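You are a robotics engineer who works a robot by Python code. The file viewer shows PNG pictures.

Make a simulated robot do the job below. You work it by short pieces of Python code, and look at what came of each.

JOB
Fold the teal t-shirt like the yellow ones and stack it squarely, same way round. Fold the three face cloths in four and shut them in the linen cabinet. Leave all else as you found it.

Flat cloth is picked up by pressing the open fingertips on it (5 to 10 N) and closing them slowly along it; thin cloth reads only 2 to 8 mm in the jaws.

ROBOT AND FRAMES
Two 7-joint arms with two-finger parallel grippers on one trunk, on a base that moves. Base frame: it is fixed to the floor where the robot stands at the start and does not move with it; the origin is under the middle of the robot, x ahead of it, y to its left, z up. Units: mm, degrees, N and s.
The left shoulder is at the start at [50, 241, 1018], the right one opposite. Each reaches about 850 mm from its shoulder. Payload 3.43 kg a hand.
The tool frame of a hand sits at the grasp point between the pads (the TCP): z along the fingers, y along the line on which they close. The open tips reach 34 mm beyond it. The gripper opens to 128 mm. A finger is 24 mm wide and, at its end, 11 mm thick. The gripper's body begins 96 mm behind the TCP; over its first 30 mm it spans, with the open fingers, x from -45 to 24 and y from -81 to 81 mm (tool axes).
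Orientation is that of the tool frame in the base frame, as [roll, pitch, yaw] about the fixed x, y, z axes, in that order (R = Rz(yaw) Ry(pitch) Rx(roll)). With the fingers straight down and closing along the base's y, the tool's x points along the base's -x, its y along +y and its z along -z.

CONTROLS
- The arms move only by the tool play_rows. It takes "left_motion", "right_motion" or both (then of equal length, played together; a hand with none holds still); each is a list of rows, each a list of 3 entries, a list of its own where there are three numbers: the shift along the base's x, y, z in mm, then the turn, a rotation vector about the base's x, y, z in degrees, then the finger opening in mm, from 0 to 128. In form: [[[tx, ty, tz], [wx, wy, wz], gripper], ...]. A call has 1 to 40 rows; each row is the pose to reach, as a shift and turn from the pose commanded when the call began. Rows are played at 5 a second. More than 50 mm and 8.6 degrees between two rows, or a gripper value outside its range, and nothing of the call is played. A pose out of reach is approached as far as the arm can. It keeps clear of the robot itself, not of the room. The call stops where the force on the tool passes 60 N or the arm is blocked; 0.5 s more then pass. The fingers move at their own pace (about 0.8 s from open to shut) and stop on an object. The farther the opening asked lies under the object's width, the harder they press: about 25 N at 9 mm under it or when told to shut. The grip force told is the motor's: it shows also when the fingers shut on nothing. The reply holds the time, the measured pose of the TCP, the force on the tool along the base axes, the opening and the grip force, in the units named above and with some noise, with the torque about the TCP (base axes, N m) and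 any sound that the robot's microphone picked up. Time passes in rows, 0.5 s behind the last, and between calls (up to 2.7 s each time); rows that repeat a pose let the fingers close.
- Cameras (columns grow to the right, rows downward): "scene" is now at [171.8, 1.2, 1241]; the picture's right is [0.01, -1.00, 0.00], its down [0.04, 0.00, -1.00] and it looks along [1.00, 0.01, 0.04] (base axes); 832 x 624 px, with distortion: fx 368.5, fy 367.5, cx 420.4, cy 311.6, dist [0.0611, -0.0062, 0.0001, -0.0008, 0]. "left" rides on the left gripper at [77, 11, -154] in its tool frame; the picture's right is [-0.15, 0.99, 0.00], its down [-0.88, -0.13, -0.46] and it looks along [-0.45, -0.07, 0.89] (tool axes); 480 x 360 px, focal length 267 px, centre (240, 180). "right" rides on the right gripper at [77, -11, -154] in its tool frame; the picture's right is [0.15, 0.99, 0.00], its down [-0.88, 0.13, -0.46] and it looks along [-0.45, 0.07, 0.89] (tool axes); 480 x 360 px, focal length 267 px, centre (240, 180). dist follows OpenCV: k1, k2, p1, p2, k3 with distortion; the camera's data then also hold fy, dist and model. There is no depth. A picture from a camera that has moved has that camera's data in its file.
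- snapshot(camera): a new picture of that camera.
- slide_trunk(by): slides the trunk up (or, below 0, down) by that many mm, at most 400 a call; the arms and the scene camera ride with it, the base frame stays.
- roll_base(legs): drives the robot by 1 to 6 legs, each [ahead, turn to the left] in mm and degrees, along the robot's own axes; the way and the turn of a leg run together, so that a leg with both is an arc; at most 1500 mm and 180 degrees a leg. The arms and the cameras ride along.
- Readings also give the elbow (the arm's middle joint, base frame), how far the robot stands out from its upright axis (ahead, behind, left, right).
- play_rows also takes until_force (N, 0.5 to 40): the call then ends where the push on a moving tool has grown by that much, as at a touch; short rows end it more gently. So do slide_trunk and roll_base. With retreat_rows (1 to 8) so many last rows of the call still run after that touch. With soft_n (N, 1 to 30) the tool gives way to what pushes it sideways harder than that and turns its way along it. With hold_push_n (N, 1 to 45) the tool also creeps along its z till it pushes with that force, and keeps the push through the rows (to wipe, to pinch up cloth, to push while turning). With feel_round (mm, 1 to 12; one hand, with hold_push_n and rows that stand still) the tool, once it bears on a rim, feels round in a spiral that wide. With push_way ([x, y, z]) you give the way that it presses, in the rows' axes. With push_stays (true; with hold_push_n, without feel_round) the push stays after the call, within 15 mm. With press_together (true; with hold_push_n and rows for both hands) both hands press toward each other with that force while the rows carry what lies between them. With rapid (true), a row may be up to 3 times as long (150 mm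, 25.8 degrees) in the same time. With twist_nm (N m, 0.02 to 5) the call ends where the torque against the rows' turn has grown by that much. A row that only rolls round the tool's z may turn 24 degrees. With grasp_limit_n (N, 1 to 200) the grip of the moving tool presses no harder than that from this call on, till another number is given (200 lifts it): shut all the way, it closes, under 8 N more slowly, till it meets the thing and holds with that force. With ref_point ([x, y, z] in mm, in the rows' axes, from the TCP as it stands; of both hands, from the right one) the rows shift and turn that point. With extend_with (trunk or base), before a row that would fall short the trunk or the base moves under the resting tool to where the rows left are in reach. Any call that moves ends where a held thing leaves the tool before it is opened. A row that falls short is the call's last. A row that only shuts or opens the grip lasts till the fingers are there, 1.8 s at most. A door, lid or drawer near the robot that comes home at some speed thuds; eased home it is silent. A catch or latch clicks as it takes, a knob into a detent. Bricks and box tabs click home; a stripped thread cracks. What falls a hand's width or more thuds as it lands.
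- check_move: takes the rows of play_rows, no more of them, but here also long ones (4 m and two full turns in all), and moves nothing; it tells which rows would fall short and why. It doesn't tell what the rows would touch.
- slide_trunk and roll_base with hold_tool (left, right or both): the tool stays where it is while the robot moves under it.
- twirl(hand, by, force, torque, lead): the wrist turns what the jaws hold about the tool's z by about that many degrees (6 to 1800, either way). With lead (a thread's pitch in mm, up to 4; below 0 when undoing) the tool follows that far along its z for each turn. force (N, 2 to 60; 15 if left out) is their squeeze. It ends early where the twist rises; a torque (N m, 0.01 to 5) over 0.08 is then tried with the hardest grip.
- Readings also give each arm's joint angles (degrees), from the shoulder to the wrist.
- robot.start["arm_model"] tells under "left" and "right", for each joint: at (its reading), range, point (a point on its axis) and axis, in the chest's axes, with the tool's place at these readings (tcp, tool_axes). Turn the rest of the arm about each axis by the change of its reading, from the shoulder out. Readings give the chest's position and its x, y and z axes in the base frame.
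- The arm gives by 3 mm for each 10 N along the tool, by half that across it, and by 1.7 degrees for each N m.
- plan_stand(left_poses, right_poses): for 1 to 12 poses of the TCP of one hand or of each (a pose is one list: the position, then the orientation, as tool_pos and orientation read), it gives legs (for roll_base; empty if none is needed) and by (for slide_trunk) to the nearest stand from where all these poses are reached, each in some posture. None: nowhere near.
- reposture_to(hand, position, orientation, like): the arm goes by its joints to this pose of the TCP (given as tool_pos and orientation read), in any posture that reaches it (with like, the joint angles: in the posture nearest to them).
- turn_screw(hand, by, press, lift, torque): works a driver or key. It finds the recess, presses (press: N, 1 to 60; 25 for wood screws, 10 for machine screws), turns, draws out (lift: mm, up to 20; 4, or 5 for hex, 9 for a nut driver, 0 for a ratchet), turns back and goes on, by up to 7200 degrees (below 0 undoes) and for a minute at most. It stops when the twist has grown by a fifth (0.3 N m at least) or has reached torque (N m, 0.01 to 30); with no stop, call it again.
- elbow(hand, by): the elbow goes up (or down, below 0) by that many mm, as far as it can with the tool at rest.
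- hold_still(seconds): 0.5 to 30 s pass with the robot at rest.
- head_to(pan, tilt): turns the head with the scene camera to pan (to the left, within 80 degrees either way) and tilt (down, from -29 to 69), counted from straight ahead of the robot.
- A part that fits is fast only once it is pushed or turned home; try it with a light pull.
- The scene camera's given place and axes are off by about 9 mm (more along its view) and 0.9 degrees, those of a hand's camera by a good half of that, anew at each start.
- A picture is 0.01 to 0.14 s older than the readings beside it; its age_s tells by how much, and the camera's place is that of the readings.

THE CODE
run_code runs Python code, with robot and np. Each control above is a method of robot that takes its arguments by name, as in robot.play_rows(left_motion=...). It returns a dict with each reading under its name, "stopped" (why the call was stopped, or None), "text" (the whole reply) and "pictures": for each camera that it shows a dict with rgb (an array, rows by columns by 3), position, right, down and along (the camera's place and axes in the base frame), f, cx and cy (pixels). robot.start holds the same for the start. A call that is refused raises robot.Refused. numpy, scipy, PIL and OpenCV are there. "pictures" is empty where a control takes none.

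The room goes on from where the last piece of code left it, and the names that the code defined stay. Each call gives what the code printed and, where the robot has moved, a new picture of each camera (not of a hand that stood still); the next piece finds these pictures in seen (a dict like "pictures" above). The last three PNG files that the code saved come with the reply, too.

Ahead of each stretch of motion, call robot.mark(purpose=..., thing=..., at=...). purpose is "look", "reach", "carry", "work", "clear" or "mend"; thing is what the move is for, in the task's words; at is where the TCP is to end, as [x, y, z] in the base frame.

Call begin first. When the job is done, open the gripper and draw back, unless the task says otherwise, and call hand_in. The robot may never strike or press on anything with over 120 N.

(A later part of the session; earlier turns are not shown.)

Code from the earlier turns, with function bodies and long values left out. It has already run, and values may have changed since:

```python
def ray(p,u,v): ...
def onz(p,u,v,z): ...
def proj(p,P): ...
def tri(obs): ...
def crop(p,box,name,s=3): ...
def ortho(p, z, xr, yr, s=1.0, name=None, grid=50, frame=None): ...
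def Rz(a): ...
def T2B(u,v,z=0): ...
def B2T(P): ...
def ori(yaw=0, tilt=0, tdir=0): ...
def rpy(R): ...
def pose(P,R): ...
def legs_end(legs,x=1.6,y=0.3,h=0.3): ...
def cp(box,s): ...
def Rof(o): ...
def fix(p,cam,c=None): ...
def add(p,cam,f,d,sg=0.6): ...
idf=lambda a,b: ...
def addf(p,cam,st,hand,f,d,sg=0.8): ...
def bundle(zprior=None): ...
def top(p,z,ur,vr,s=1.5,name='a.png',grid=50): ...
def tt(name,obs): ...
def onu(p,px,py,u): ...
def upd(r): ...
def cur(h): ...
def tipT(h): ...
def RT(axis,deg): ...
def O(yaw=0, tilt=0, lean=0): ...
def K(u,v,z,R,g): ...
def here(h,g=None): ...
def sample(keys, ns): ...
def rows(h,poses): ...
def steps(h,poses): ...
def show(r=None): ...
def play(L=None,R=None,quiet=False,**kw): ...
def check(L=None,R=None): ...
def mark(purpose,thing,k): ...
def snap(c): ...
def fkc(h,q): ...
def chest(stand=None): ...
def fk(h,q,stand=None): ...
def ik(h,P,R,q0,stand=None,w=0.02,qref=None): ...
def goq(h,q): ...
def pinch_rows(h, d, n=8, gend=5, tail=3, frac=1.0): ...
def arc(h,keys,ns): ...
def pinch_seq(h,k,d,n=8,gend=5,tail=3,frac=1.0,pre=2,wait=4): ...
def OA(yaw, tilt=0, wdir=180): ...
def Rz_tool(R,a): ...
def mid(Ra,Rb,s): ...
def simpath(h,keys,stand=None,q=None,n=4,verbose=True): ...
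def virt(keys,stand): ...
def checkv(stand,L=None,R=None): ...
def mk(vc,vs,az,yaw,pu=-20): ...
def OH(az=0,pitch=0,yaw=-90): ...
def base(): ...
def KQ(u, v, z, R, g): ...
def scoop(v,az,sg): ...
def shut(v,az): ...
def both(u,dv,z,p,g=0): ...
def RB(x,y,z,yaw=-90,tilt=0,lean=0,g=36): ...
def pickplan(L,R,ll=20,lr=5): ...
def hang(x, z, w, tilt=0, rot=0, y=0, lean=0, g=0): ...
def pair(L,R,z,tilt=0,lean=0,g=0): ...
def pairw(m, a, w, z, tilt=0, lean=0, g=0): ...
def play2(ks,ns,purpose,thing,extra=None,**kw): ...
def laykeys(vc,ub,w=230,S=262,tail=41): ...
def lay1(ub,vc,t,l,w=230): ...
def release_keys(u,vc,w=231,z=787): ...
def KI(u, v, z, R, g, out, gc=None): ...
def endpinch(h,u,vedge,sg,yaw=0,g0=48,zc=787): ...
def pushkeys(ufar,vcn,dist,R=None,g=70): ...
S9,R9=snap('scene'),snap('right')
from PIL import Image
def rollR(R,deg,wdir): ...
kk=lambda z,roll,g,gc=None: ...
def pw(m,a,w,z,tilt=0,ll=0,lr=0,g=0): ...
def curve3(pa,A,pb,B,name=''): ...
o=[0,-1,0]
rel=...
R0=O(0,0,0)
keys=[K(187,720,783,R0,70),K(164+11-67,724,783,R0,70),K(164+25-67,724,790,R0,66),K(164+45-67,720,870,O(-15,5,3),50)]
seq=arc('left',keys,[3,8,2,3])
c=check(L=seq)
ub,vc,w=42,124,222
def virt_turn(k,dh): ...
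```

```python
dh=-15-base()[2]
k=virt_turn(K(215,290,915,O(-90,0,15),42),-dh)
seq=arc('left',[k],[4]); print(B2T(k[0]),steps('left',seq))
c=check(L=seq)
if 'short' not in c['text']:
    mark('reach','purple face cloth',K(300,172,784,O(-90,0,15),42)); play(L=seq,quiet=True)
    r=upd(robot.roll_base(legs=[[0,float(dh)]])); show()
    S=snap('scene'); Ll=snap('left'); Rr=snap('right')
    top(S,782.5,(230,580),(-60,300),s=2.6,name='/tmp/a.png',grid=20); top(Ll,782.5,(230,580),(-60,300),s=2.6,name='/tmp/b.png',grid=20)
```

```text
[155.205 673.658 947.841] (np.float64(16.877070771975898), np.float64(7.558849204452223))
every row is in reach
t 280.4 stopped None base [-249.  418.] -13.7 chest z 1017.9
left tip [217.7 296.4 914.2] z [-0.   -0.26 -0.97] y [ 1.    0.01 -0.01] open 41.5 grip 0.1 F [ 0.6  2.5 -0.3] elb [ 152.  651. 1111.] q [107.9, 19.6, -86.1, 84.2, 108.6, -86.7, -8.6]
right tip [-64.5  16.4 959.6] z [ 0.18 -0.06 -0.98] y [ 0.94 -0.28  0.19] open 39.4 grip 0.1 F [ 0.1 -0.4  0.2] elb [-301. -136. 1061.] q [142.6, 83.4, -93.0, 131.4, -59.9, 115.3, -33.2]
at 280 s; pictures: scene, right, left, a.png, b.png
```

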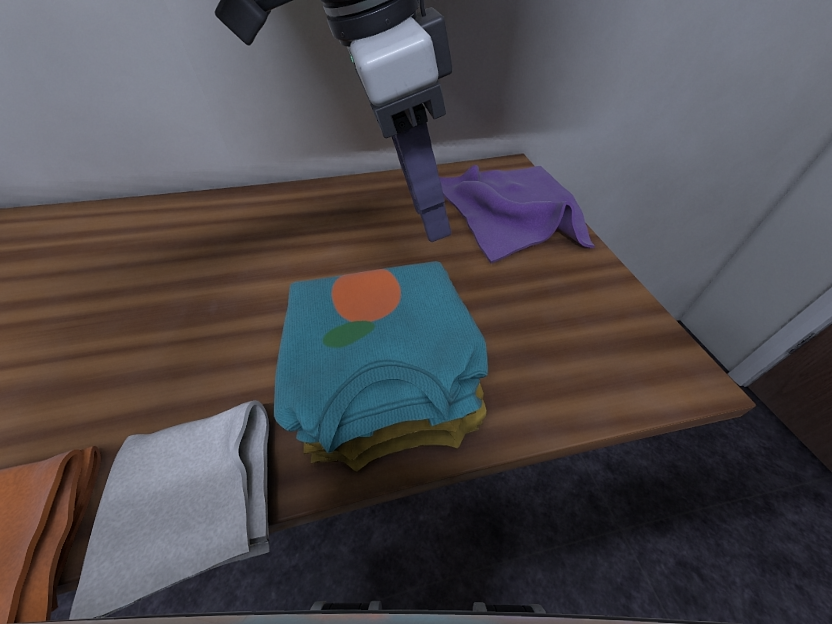

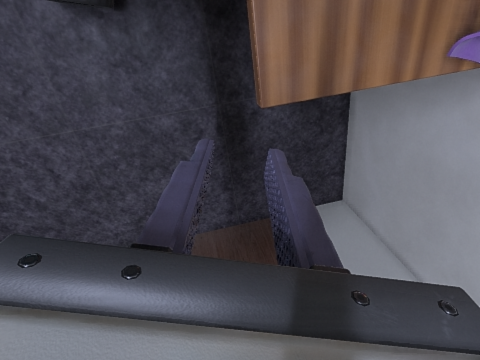

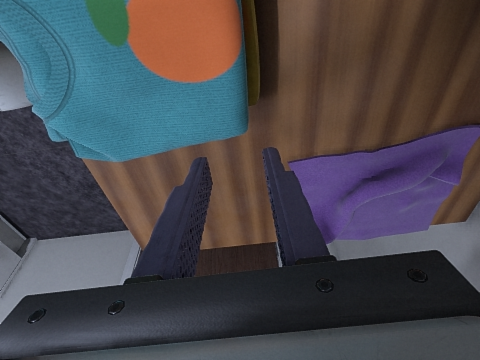

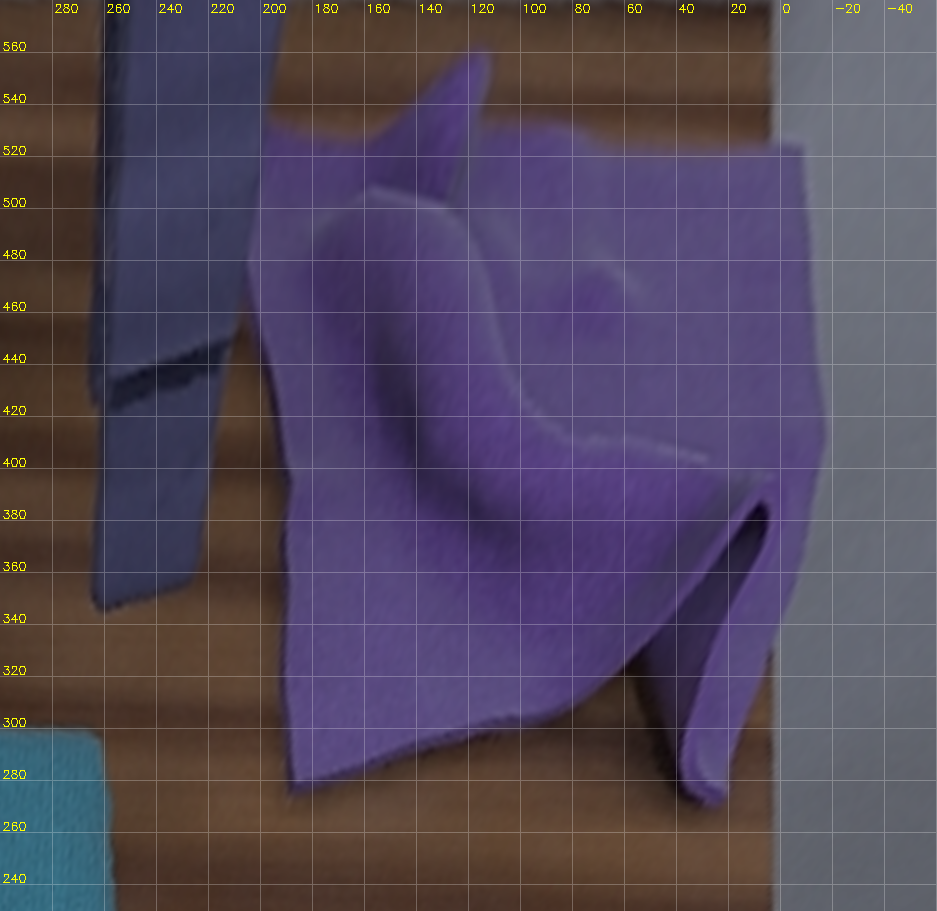

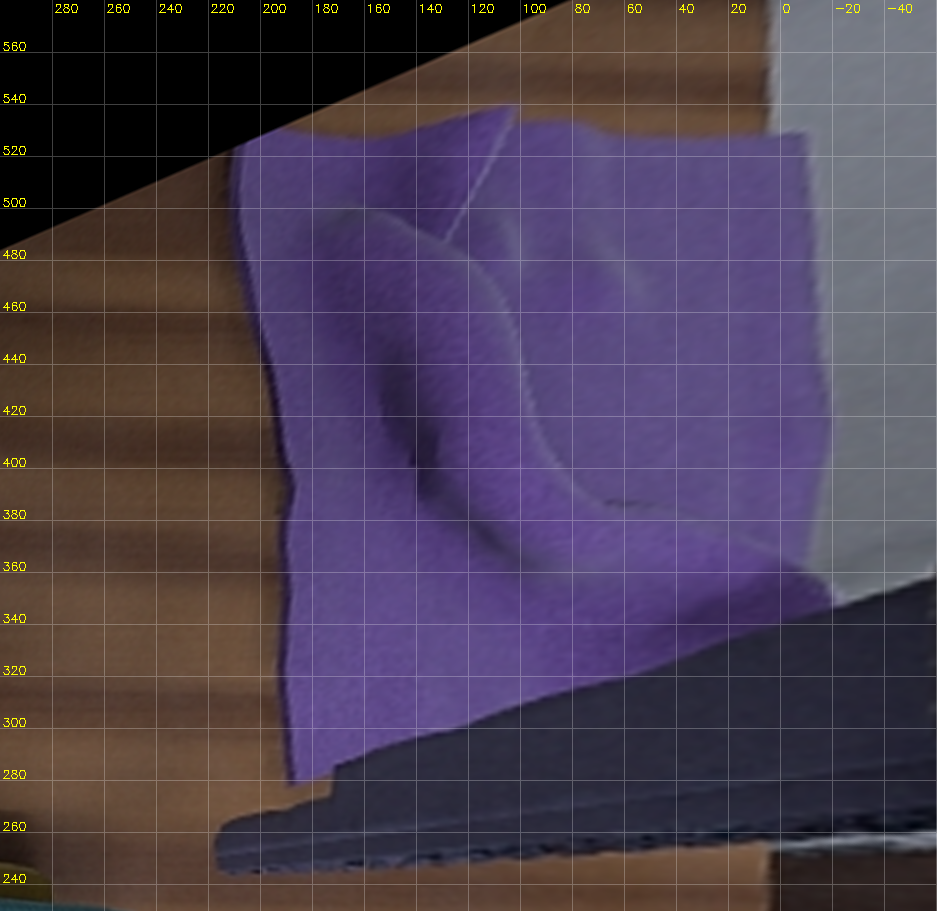

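```python
def edgepinch(outer,a_,lean,zc,g0=42):
    ea=np.array([np.cos(np.radians(a_)),np.sin(np.radians(a_))]); out=[-ea[0],-ea[1],0]
    Rb=OA(-90+a_,lean,90+a_); pin=np.array(outer,float)+g0*ea
    kk=lambda z,roll,g,gc=None: KI(*pin,z,rollR(Rb,roll,180+a_),g,out,gc)
    seq=[kk(zc,3.3,g0)]*2; gp=g0
    for g,l in ((36,3.7),(30,4.2),(24,4.8),(18,5.5),(12,6),(6,6),(0,6),(0,6),(0,6)):
        seq.append(kk(zc,l,max(0.4*gp+0.6*g,7),g)); gp=g
    return kk,seq
kk,seq=edgepinch((276.5,170),8,12,786.5)
app=arc('left',[K(280,205,880,O(-85,2,13),42),kk(812,3.3,42),kk(786.5,3.3,42)],[3,2,2])
apR=arc('right',[K(150,10,920,O(-90,3,-5),42)],[7])
c=check(L=app+seq,R=apR+[apR[-1]]*len(seq)); print(steps('left',app+seq),steps('right',apR))
if 'short' not in c['text']:
    mark('reach','purple face cloth',seq[-1]); play(L=app,R=apR,quiet=True)
    La=snap('left')
    play(L=seq,hold_push_n=7,push_way=[0,0,-1])
    Lb=snap('left'); S=snap('scene'); Rr=snap('right')
    crop(La,(120,60,360,240),'/tmp/a.png',4); crop(Lb,(120,60,360,240),'/tmp/b.png',4); crop(S,(420,140,640,290),'/tmp/c.png',4.5)
```

```text
every row is in reach
(np.float64(45.06057065408338), np.float64(1.9245414965713437)) (np.float64(31.911335358796133), np.float64(2.794377330211827))
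t 289.4 stopped None base [-249.  417.] -13.7 chest z 1018.3
left tip [314.4 174.6 784.1] z [ 0.13 -0.19 -0.97] y [0.99 0.14 0.11] open 8.5 grip 6.9 F [-1.   1.6  6.9] elb [ 126.  485. 1044.] q [95.2, -11.7, -95.8, 37.6, 96.9, -76.5, -19.5]
right tip [149.2  10.  920.4] z [ 0.06  0.09 -0.99] y [ 1.   -0.01  0.06] open 42.4 grip 0.1 F [-0.   0.1  0.1] elb [-143. -101. 1114.] q [119.1, 52.6, -100.8, 87.6, -69.3, 98.4, -67.8]
left joints allow a turn about the tool's z of: [150.0, -190.0]
at 289 s; pictures: scene, right, left, a.png, b.png, c.png
```

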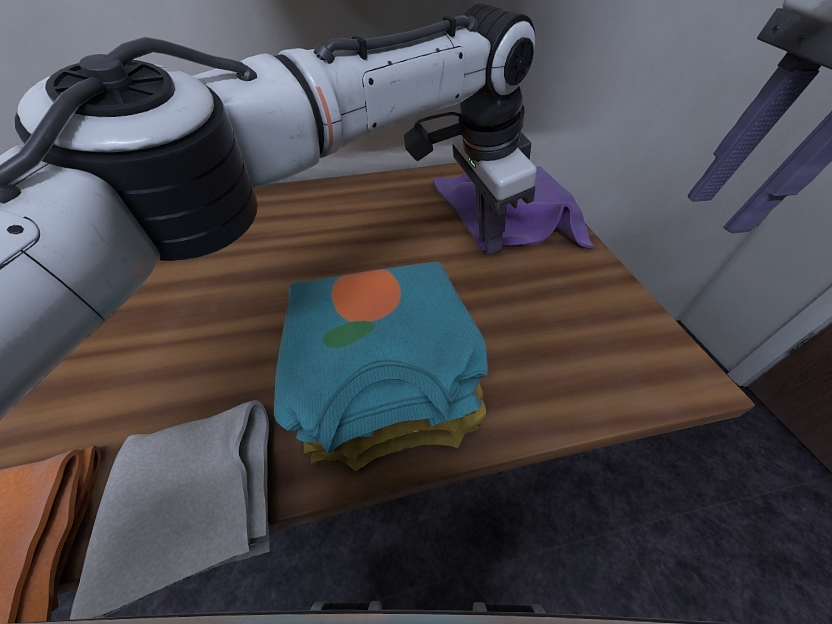

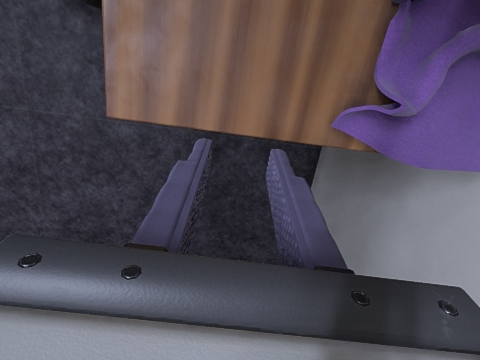

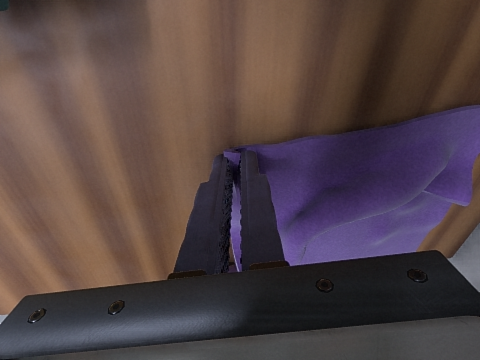

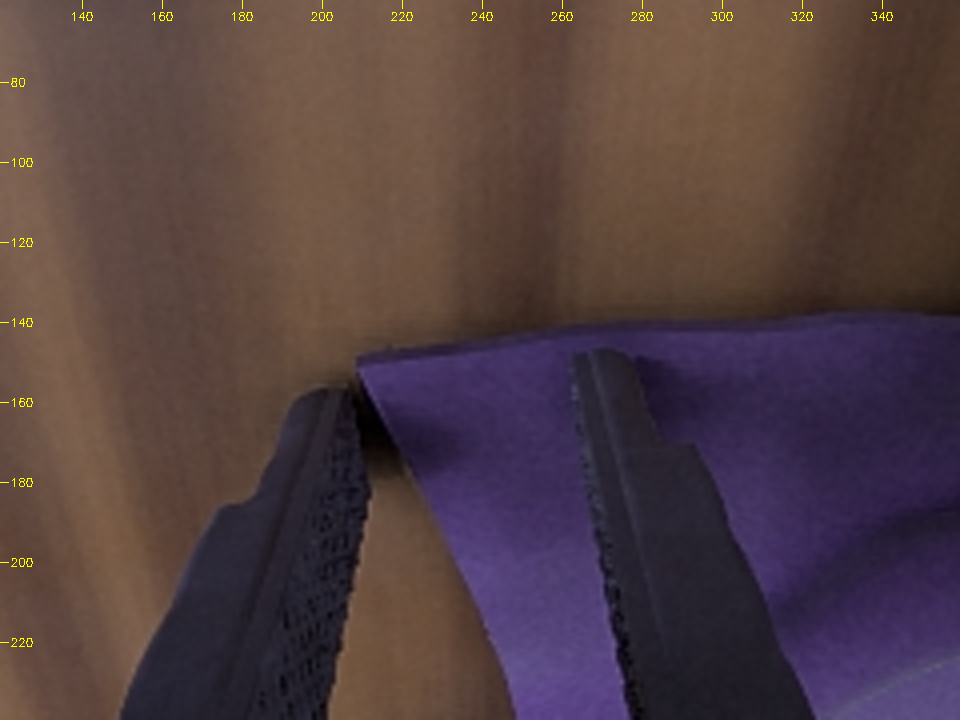

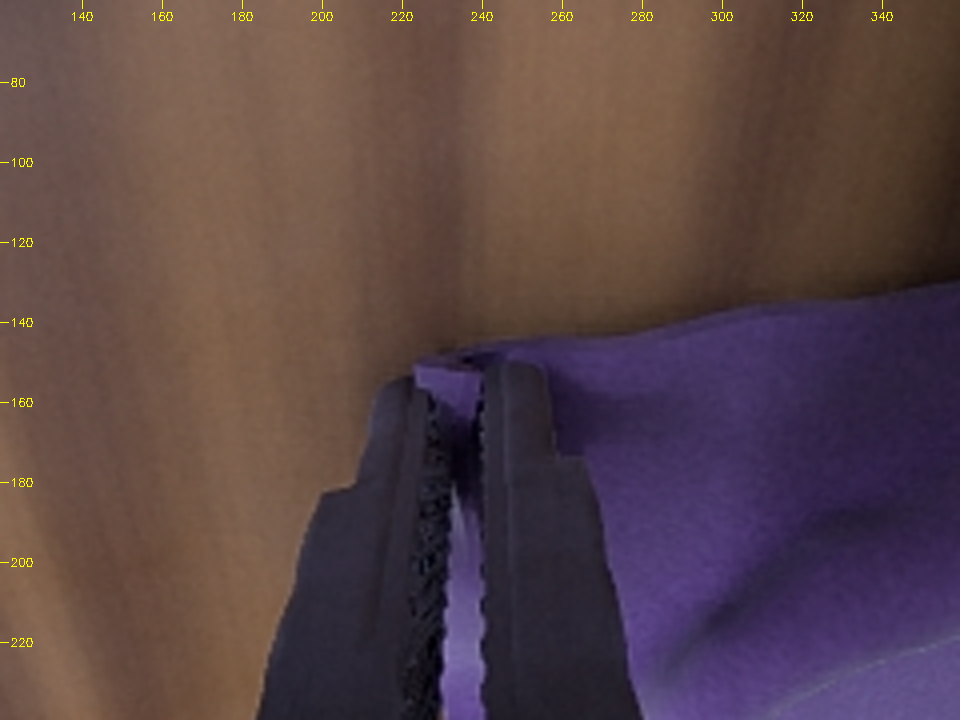

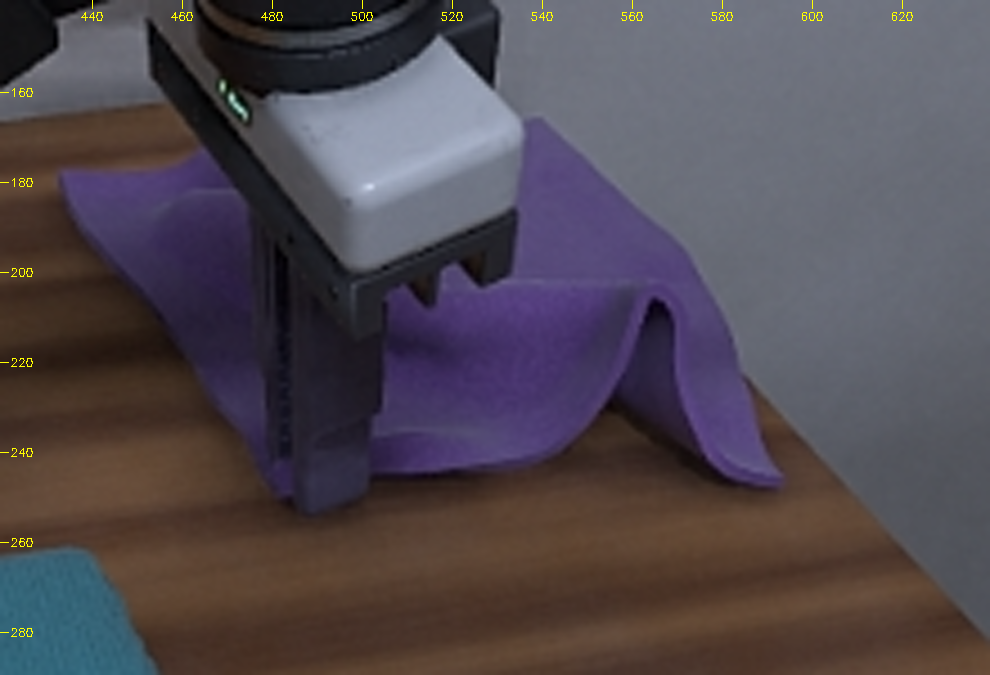

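```python
sL=arc('left',[K(313,190,797,O(-85,3,12),0),K(312,280,797,O(-90,0,12),0)],[2,6])
sR=arc('right',[K(275,35,870,O(-90,3,-5),42)],[8])
c=check(L=sL,R=sR); print(steps('left',sL),steps('right',sR))
if 'short' not in c['text']:
    mark('work','purple face cloth',sL[-1]); play(L=sL,R=sR)
    S=snap('scene'); Rr=snap('right')
    top(Rr,782.5,(230,430),(-40,200),s=4,name='/tmp/a.png',grid=20); top(S,782.5,(230,430),(-40,200),s=4,name='/tmp/b.png',grid=20); crop(S,(400,140,640,290),'/tmp/c.png',4.2)
```

```text
every row is in reach
(np.float64(19.55540118801672), np.float64(2.404330911799432)) (np.float64(17.237108860976655), np.float64(0.025224302887922906))
t 291.6 stopped None base [-249.  417.] -13.7 chest z 1017.5
left tip [312.5 280.5 793.4] z [ 0.   -0.2  -0.98] y [ 1.    0.01 -0.  ] open 6.8 grip 2.2 F [-0.7  0.5 -1.3] elb [ 163.  596. 1048.] q [95.9, 10.0, -92.7, 60.0, 101.0, -81.0, -26.0]
right tip [275.6  35.4 869.3] z [ 0.05  0.09 -0.99] y [ 1.   -0.    0.05] open 42.4 grip 0.0 F [-0.9  0.2  0.1] elb [ -34.  -26. 1101.] q [108.3, 29.3, -102.9, 55.1, -70.3, 92.3, -78.7]
left joints allow a turn about the tool's z of: [140.0, -200.0]
right joints allow a turn about the tool's z of: [260.0, -90.0]
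at 292 s; pictures: scene, right, left, a.png, b.png, c.png
```

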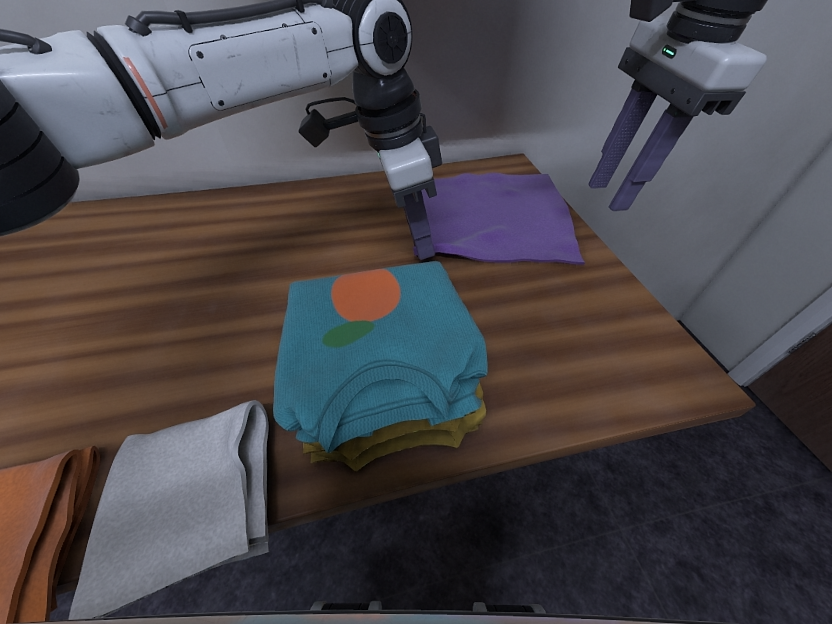

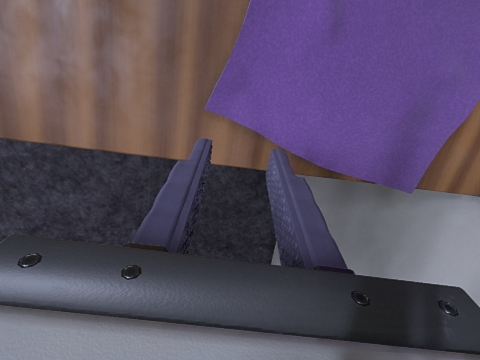

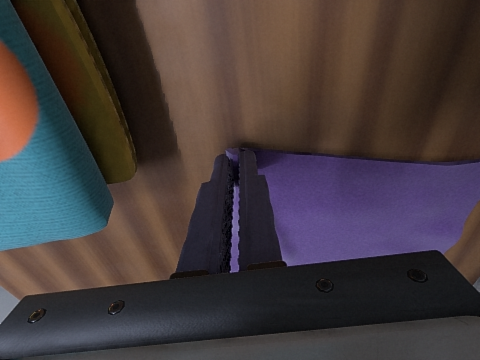

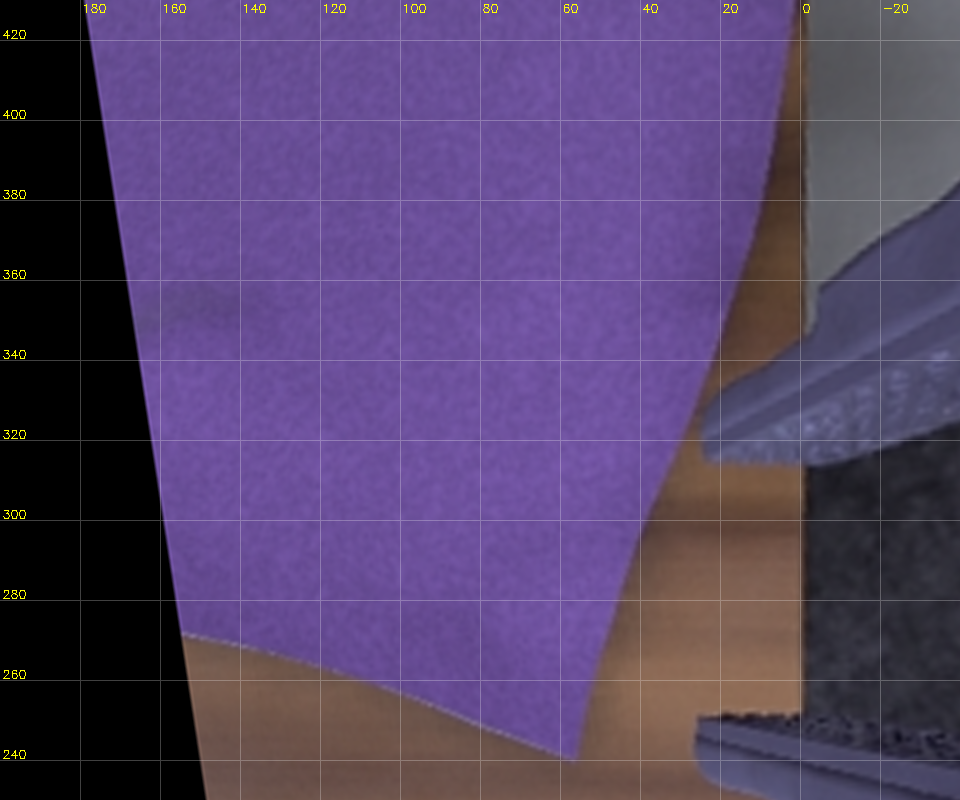

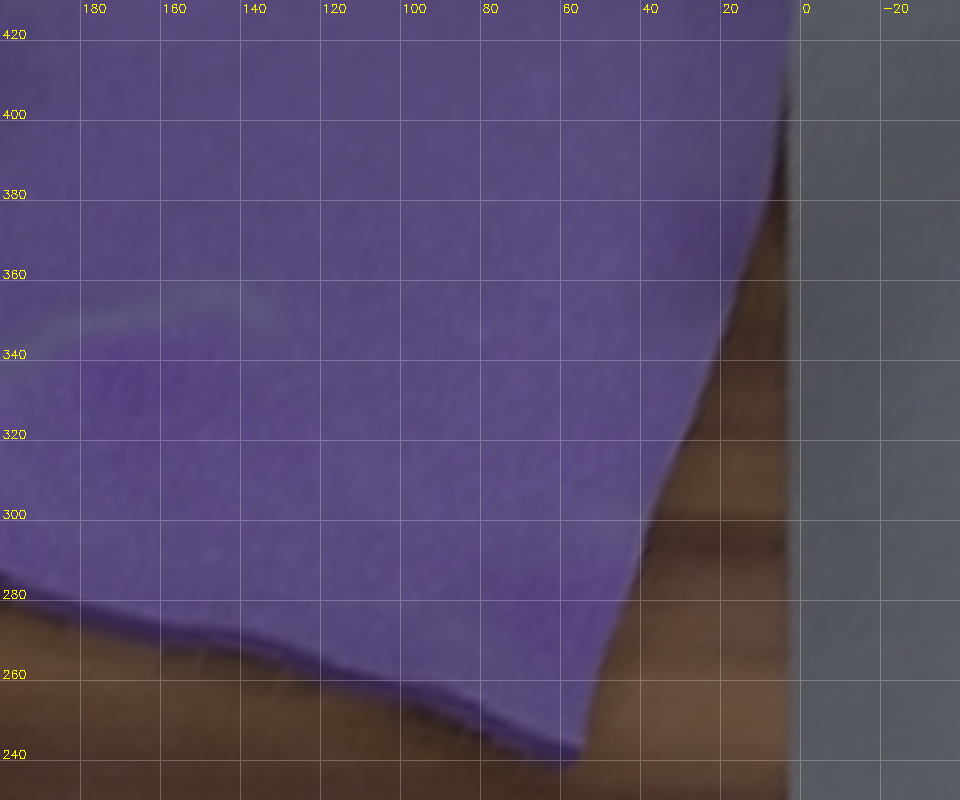

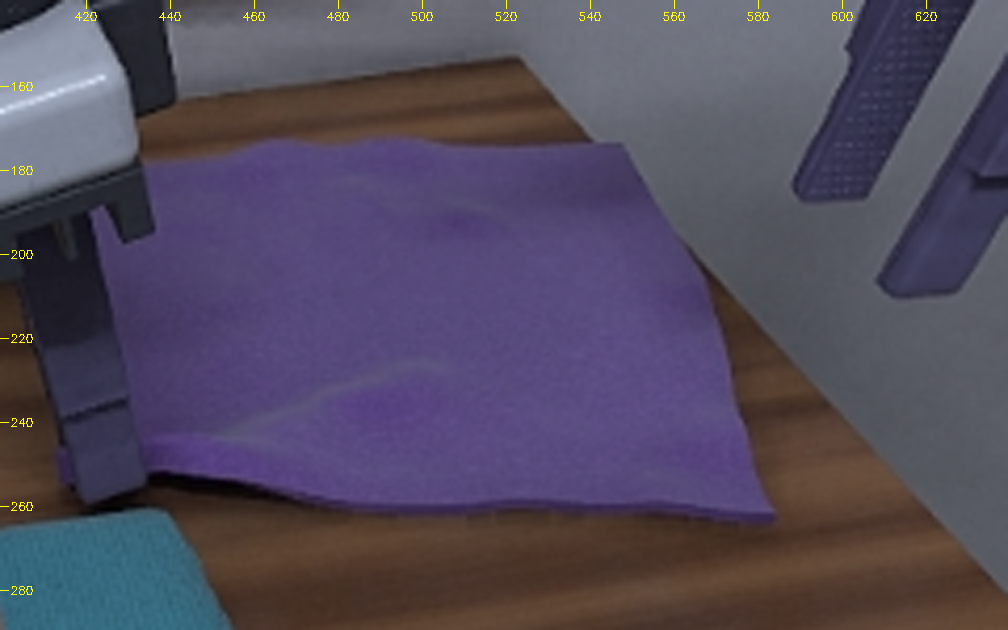

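```python
kk,seq=edgepinch((242,72.2),-18,-4,785.3)
app=arc('right',[kk(812,3.3,42),kk(785.3,3.3,42)],[3,2])
c=check(R=app+seq); print(steps('right',app+seq))
if 'short' not in c['text']:
    mark('reach','purple face cloth',seq[-1]); play(R=app,quiet=True)
    Ra=snap('right')
    play(R=seq,hold_push_n=7,push_way=[0,0,-1])
    Rb_=snap('right'); S=snap('scene')
    crop(Ra,(120,60,360,240),'/tmp/a.png',4); crop(Rb_,(120,60,360,240),'/tmp/b.png',4); crop(S,(400,140,640,290),'/tmp/c.png',4.2)
```

```text
every row is in reach
(np.float64(27.79525288735509), np.float64(5.947722889214238))
t 300.2 stopped None base [-249.  417.] -13.7 chest z 1017.6
left tip [311.9 280.6 793.8] z [ 0.   -0.2  -0.98] y [ 1.    0.01 -0.  ] open 6.8 grip 2.7 F [-0.2  0.3 -1.8] elb [ 162.  595. 1048.] q [95.9, 9.9, -92.7, 59.9, 101.0, -81.0, -26.0]
right tip [277.9  60.4 782.9] z [ 0.12  0.03 -0.99] y [ 0.95 -0.3   0.1 ] open 7.3 grip 4.9 F [-4.9  2.3  7. ] elb [ -39.  -41. 1076.] q [103.7, 32.3, -108.0, 70.3, -76.2, 77.1, -50.9]
right joints allow a turn about the tool's z of: [230.0, -120.0]
at 300 s; pictures: scene, right, a.png, b.png, c.png
```

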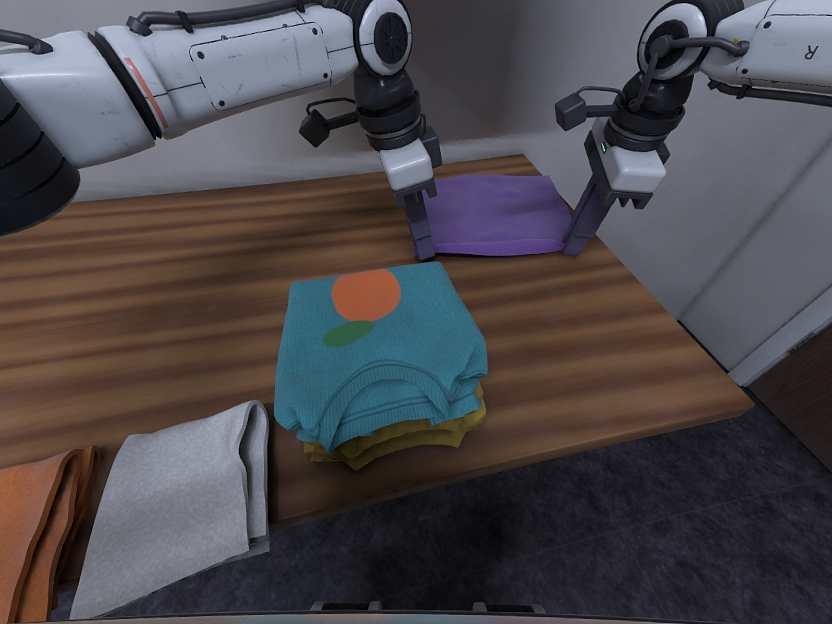

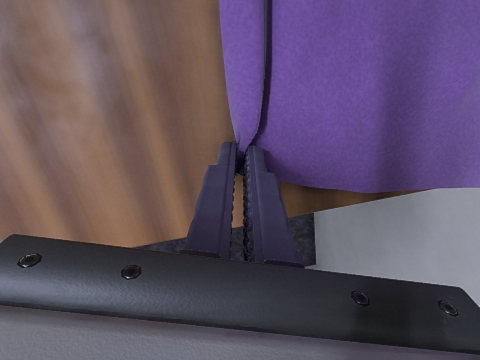

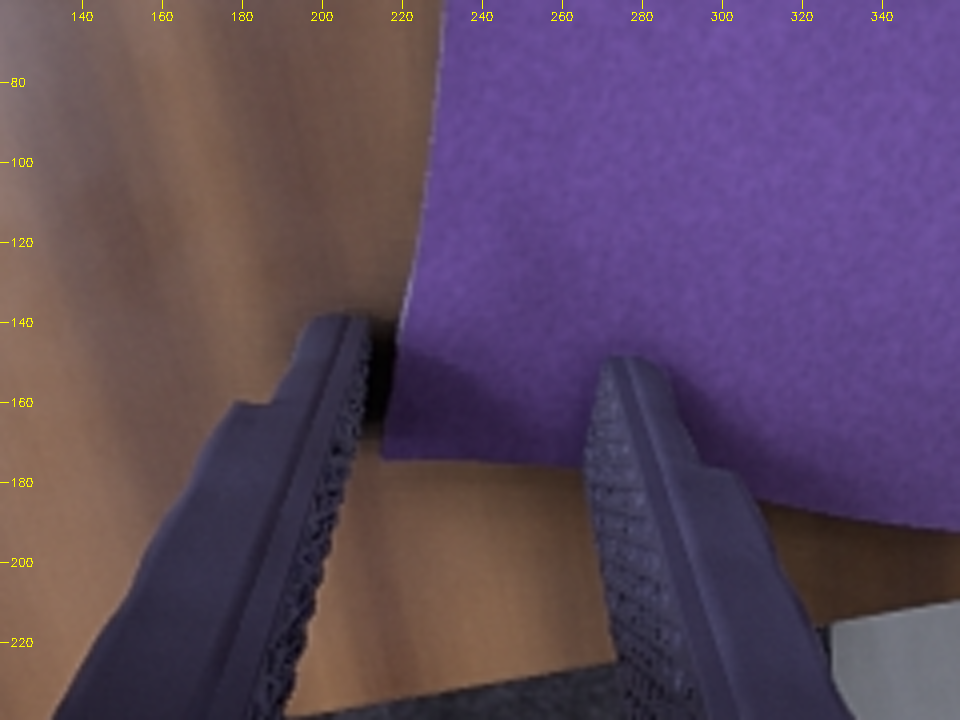

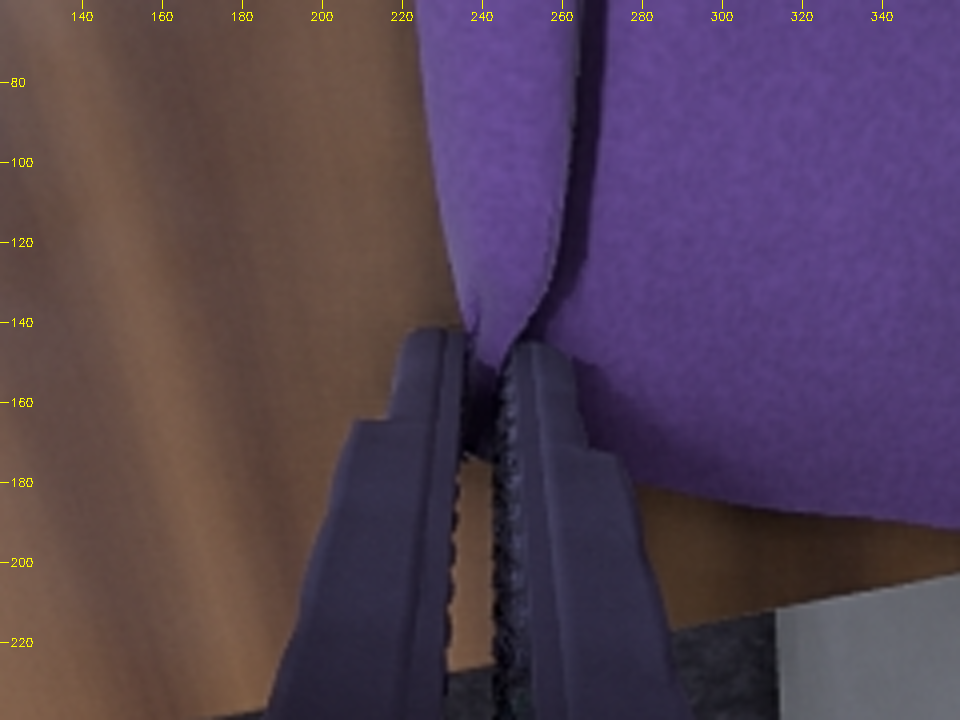

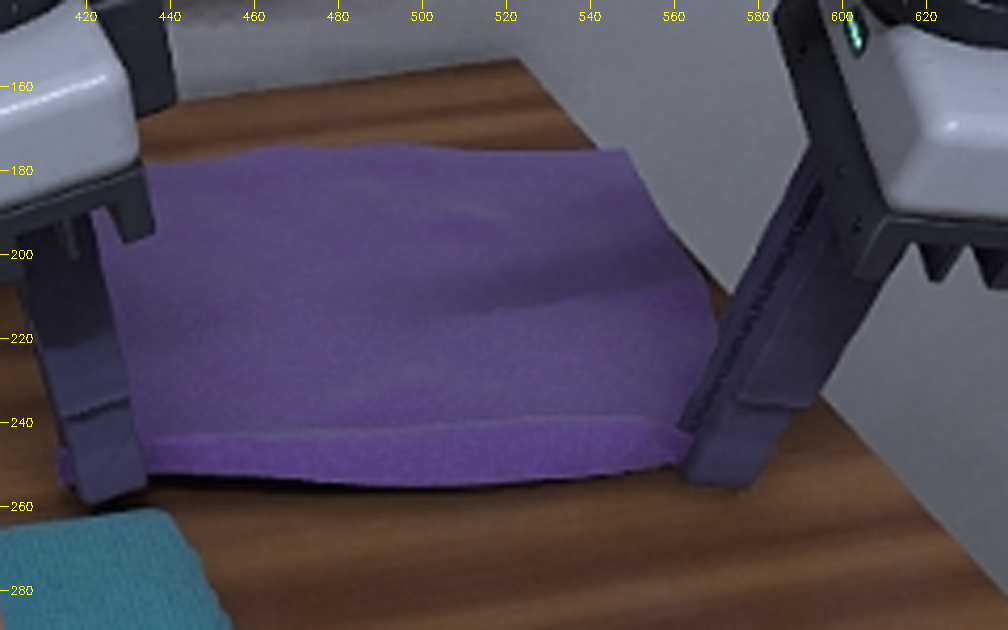

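```python
ub,vc,w=42,122,225
ks=[pairw((290,145),-5,222,875,15,6),pairw((235,124),0,w,1030,28,5),pairw((ub+80,vc),0,w,1042,13,4),pairw((ub-8,vc),0,w,1022,0,4)]
r=play2(ks,[4,5,5,5],'carry','purple face cloth',extra=lay1(ub,vc,0,4,w)[2:])
S=snap('scene'); Ll=snap('left'); Rr=snap('right')
```

```text
t 304.5 stopped None base [-249.  417.] -13.7 chest z 1018.6
left tip [  34.2  234.6 1021. ] z [-0.   -0.07 -1.  ] y [ 1.   -0.01 -0.  ] open 4.3 grip 25.0 F [0.2 1.6 1.3] elb [  88.  534. 1197.] q [124.6, -4.5, -76.3, 76.8, 121.5, -102.2, 13.8]
right tip [  34.     9.2 1017.2] z [ 0.    0.07 -1.  ] y [ 1. -0. -0.] open 7.2 grip 4.7 F [ 0.5  0.3 -0.1] elb [-215. -108. 1150.] q [141.7, 59.9, -106.8, 96.4, -56.7, 113.3, -62.9]
left joints allow a turn about the tool's z of: [190.0, -180.0]
right joints allow a turn about the tool's z of: [240.0, -110.0]
at 305 s; pictures: scene, right, left
```

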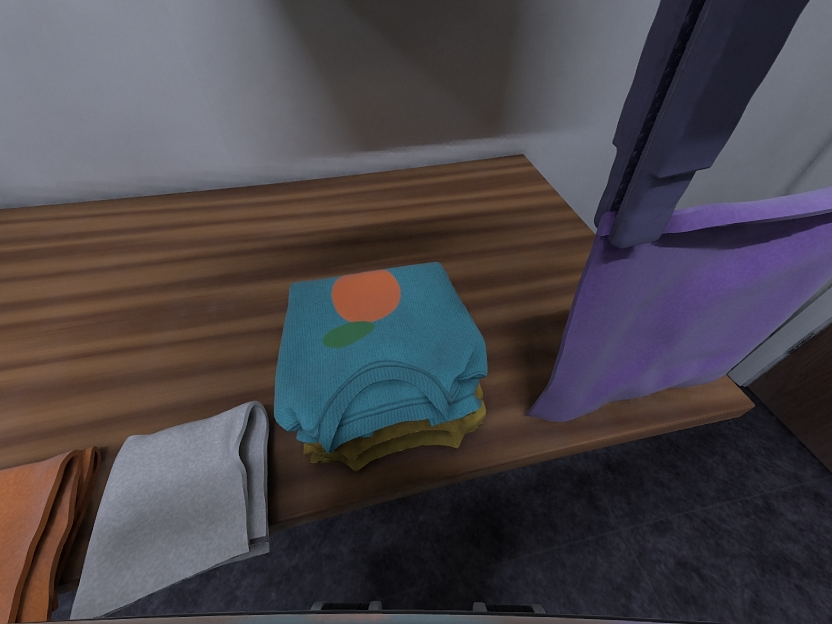

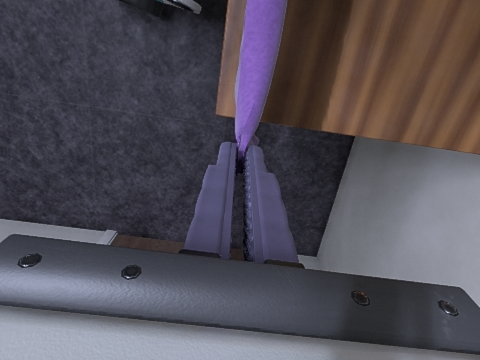

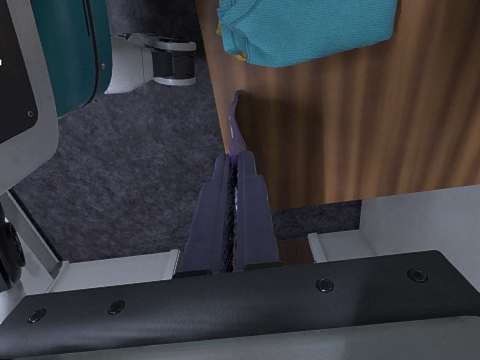

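```python
print(B2T(onz(S,529,413,795)).round(0),B2T(onz(Ll,238,90,795)).round(0))
ks=lay1(ub,vc,0,4,w)
r=play2(ks[2:],[2,4,5],'work','purple face cloth')
S=snap('scene'); Ll=snap('left'); Rr=snap('right')
top(S,782.5,(-40,300),(-60,320),s=2.5,name='/tmp/a.png',grid=20)
```

```text
[ 34. 239. 795.] [ 39. 242. 795.]
t 309.9 stopped None base [-249.  417.] -13.7 chest z 1017.8
left tip [212.6 234.1 867.8] z [ 0.08 -0.06 -1.  ] y [1.   0.01 0.08] open 4.3 grip 24.9 F [ 1.   1.  -0.3] elb [ 139.  544. 1106.] q [106.6, -0.4, -91.2, 68.9, 101.7, -91.0, -6.2]
right tip [212.7   9.7 868.6] z [ 0.08  0.05 -1.  ] y [ 1.   -0.    0.08] open 7.0 grip 4.5 F [ 0.1 -0.7 -0.7] elb [-101.  -76. 1123.] q [117.9, 43.3, -112.5, 78.5, -68.8, 86.1, -72.5]
left joints allow a turn about the tool's z of: [160.0, -180.0]
right joints allow a turn about the tool's z of: [250.0, -100.0]
at 310 s; pictures: scene, right, left, a.png
```

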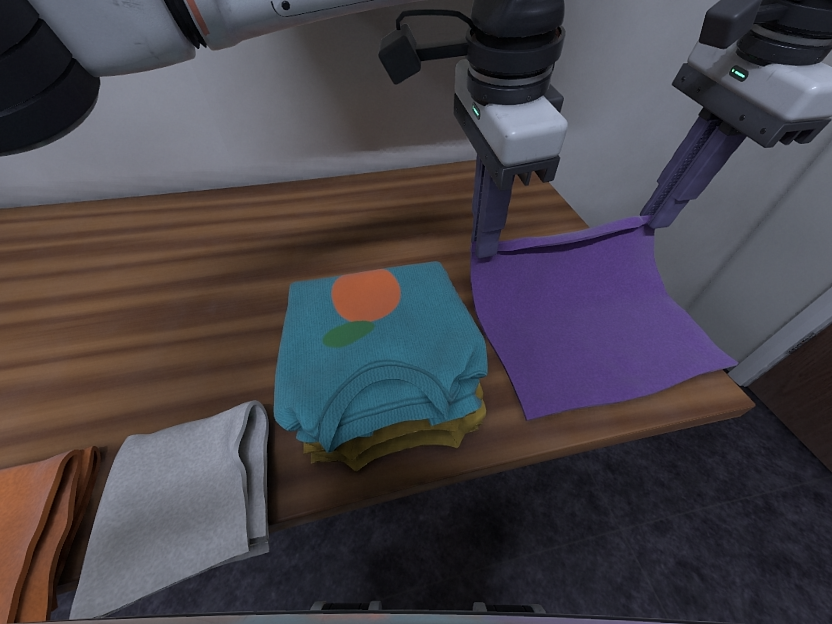

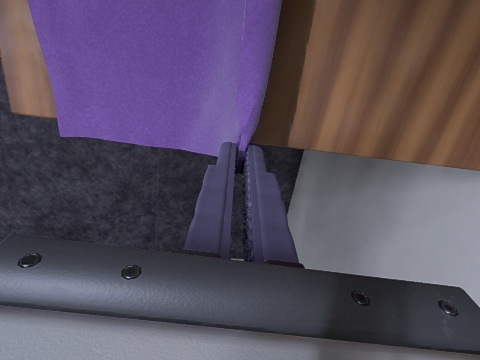

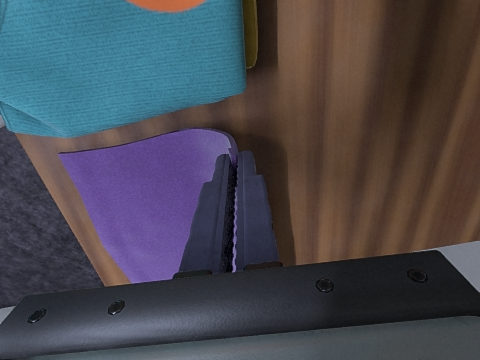

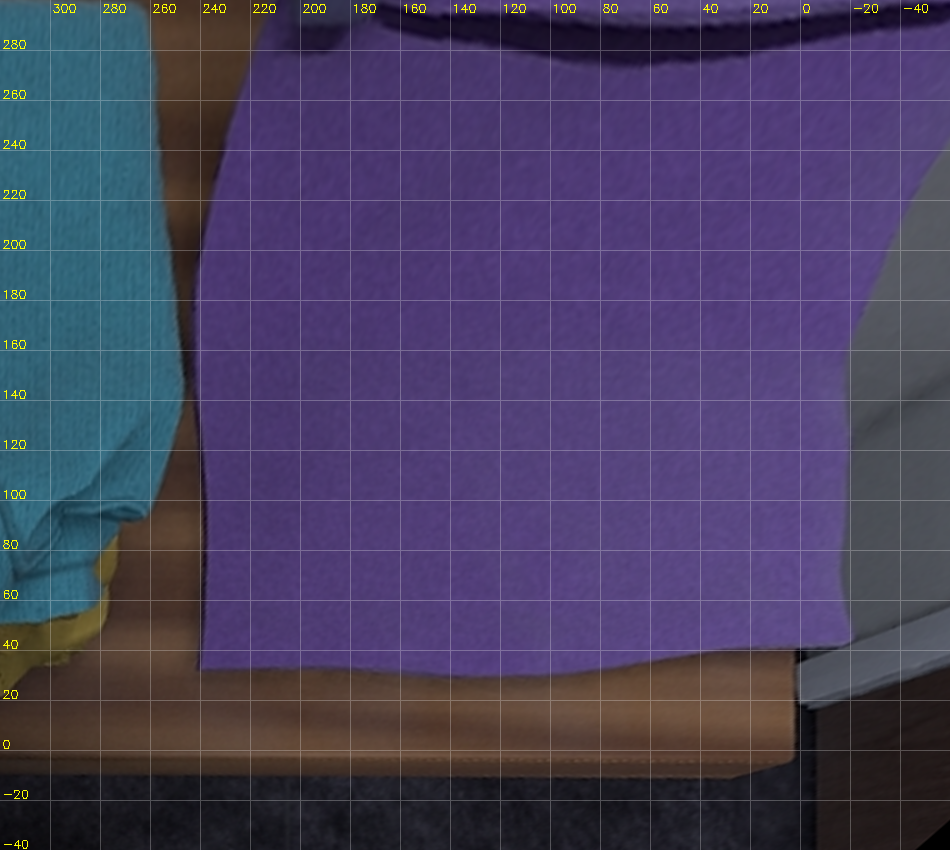

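```python
ub=38; vc=113.5
ks=[pairw((ub+122,vc+4),0,w,868,3,3),pairw((ub+62,vc),1.5,w,838,0,2),pairw((ub+27,vc),2,w,796)]
r=play2(ks,[3,3,3],'work','purple face cloth')
S=snap('scene'); Ll=snap('left'); Rr=snap('right')
crop(S,(480,270,780,440),'/tmp/a.png',3.4)
top(Ll,784,(-20,220),(100,300),s=4,name='/tmp/b.png',grid=20)
top(Rr,784,(-20,220),(-50,150),s=4,name='/tmp/c.png',grid=20)
```

```text
t 312.2 stopped None base [-249.  417.] -13.7 chest z 1018.1
left tip [ 60.4 226.3 796. ] z [ 0.  0. -1.] y [1.   0.03 0.  ] open 4.3 grip 24.8 F [2.8 1.5 0.9] elb [ 134.  517. 1088.] q [103.5, -5.5, -94.1, 89.5, 103.5, -84.9, 19.9]
right tip [ 69.    0.5 795.5] z [ 0.  0. -1.] y [1.   0.03 0.  ] open 7.2 grip 4.6 F [ 0.3 -0.   1.1] elb [-203. -129. 1083.] q [120.7, 65.7, -117.9, 112.3, -78.5, 85.6, -62.9]
left joints allow a turn about the tool's z of: [190.0, -160.0]
right joints allow a turn about the tool's z of: [240.0, -110.0]
at 312 s; pictures: scene, right, left, a.png, b.png, c.png
```

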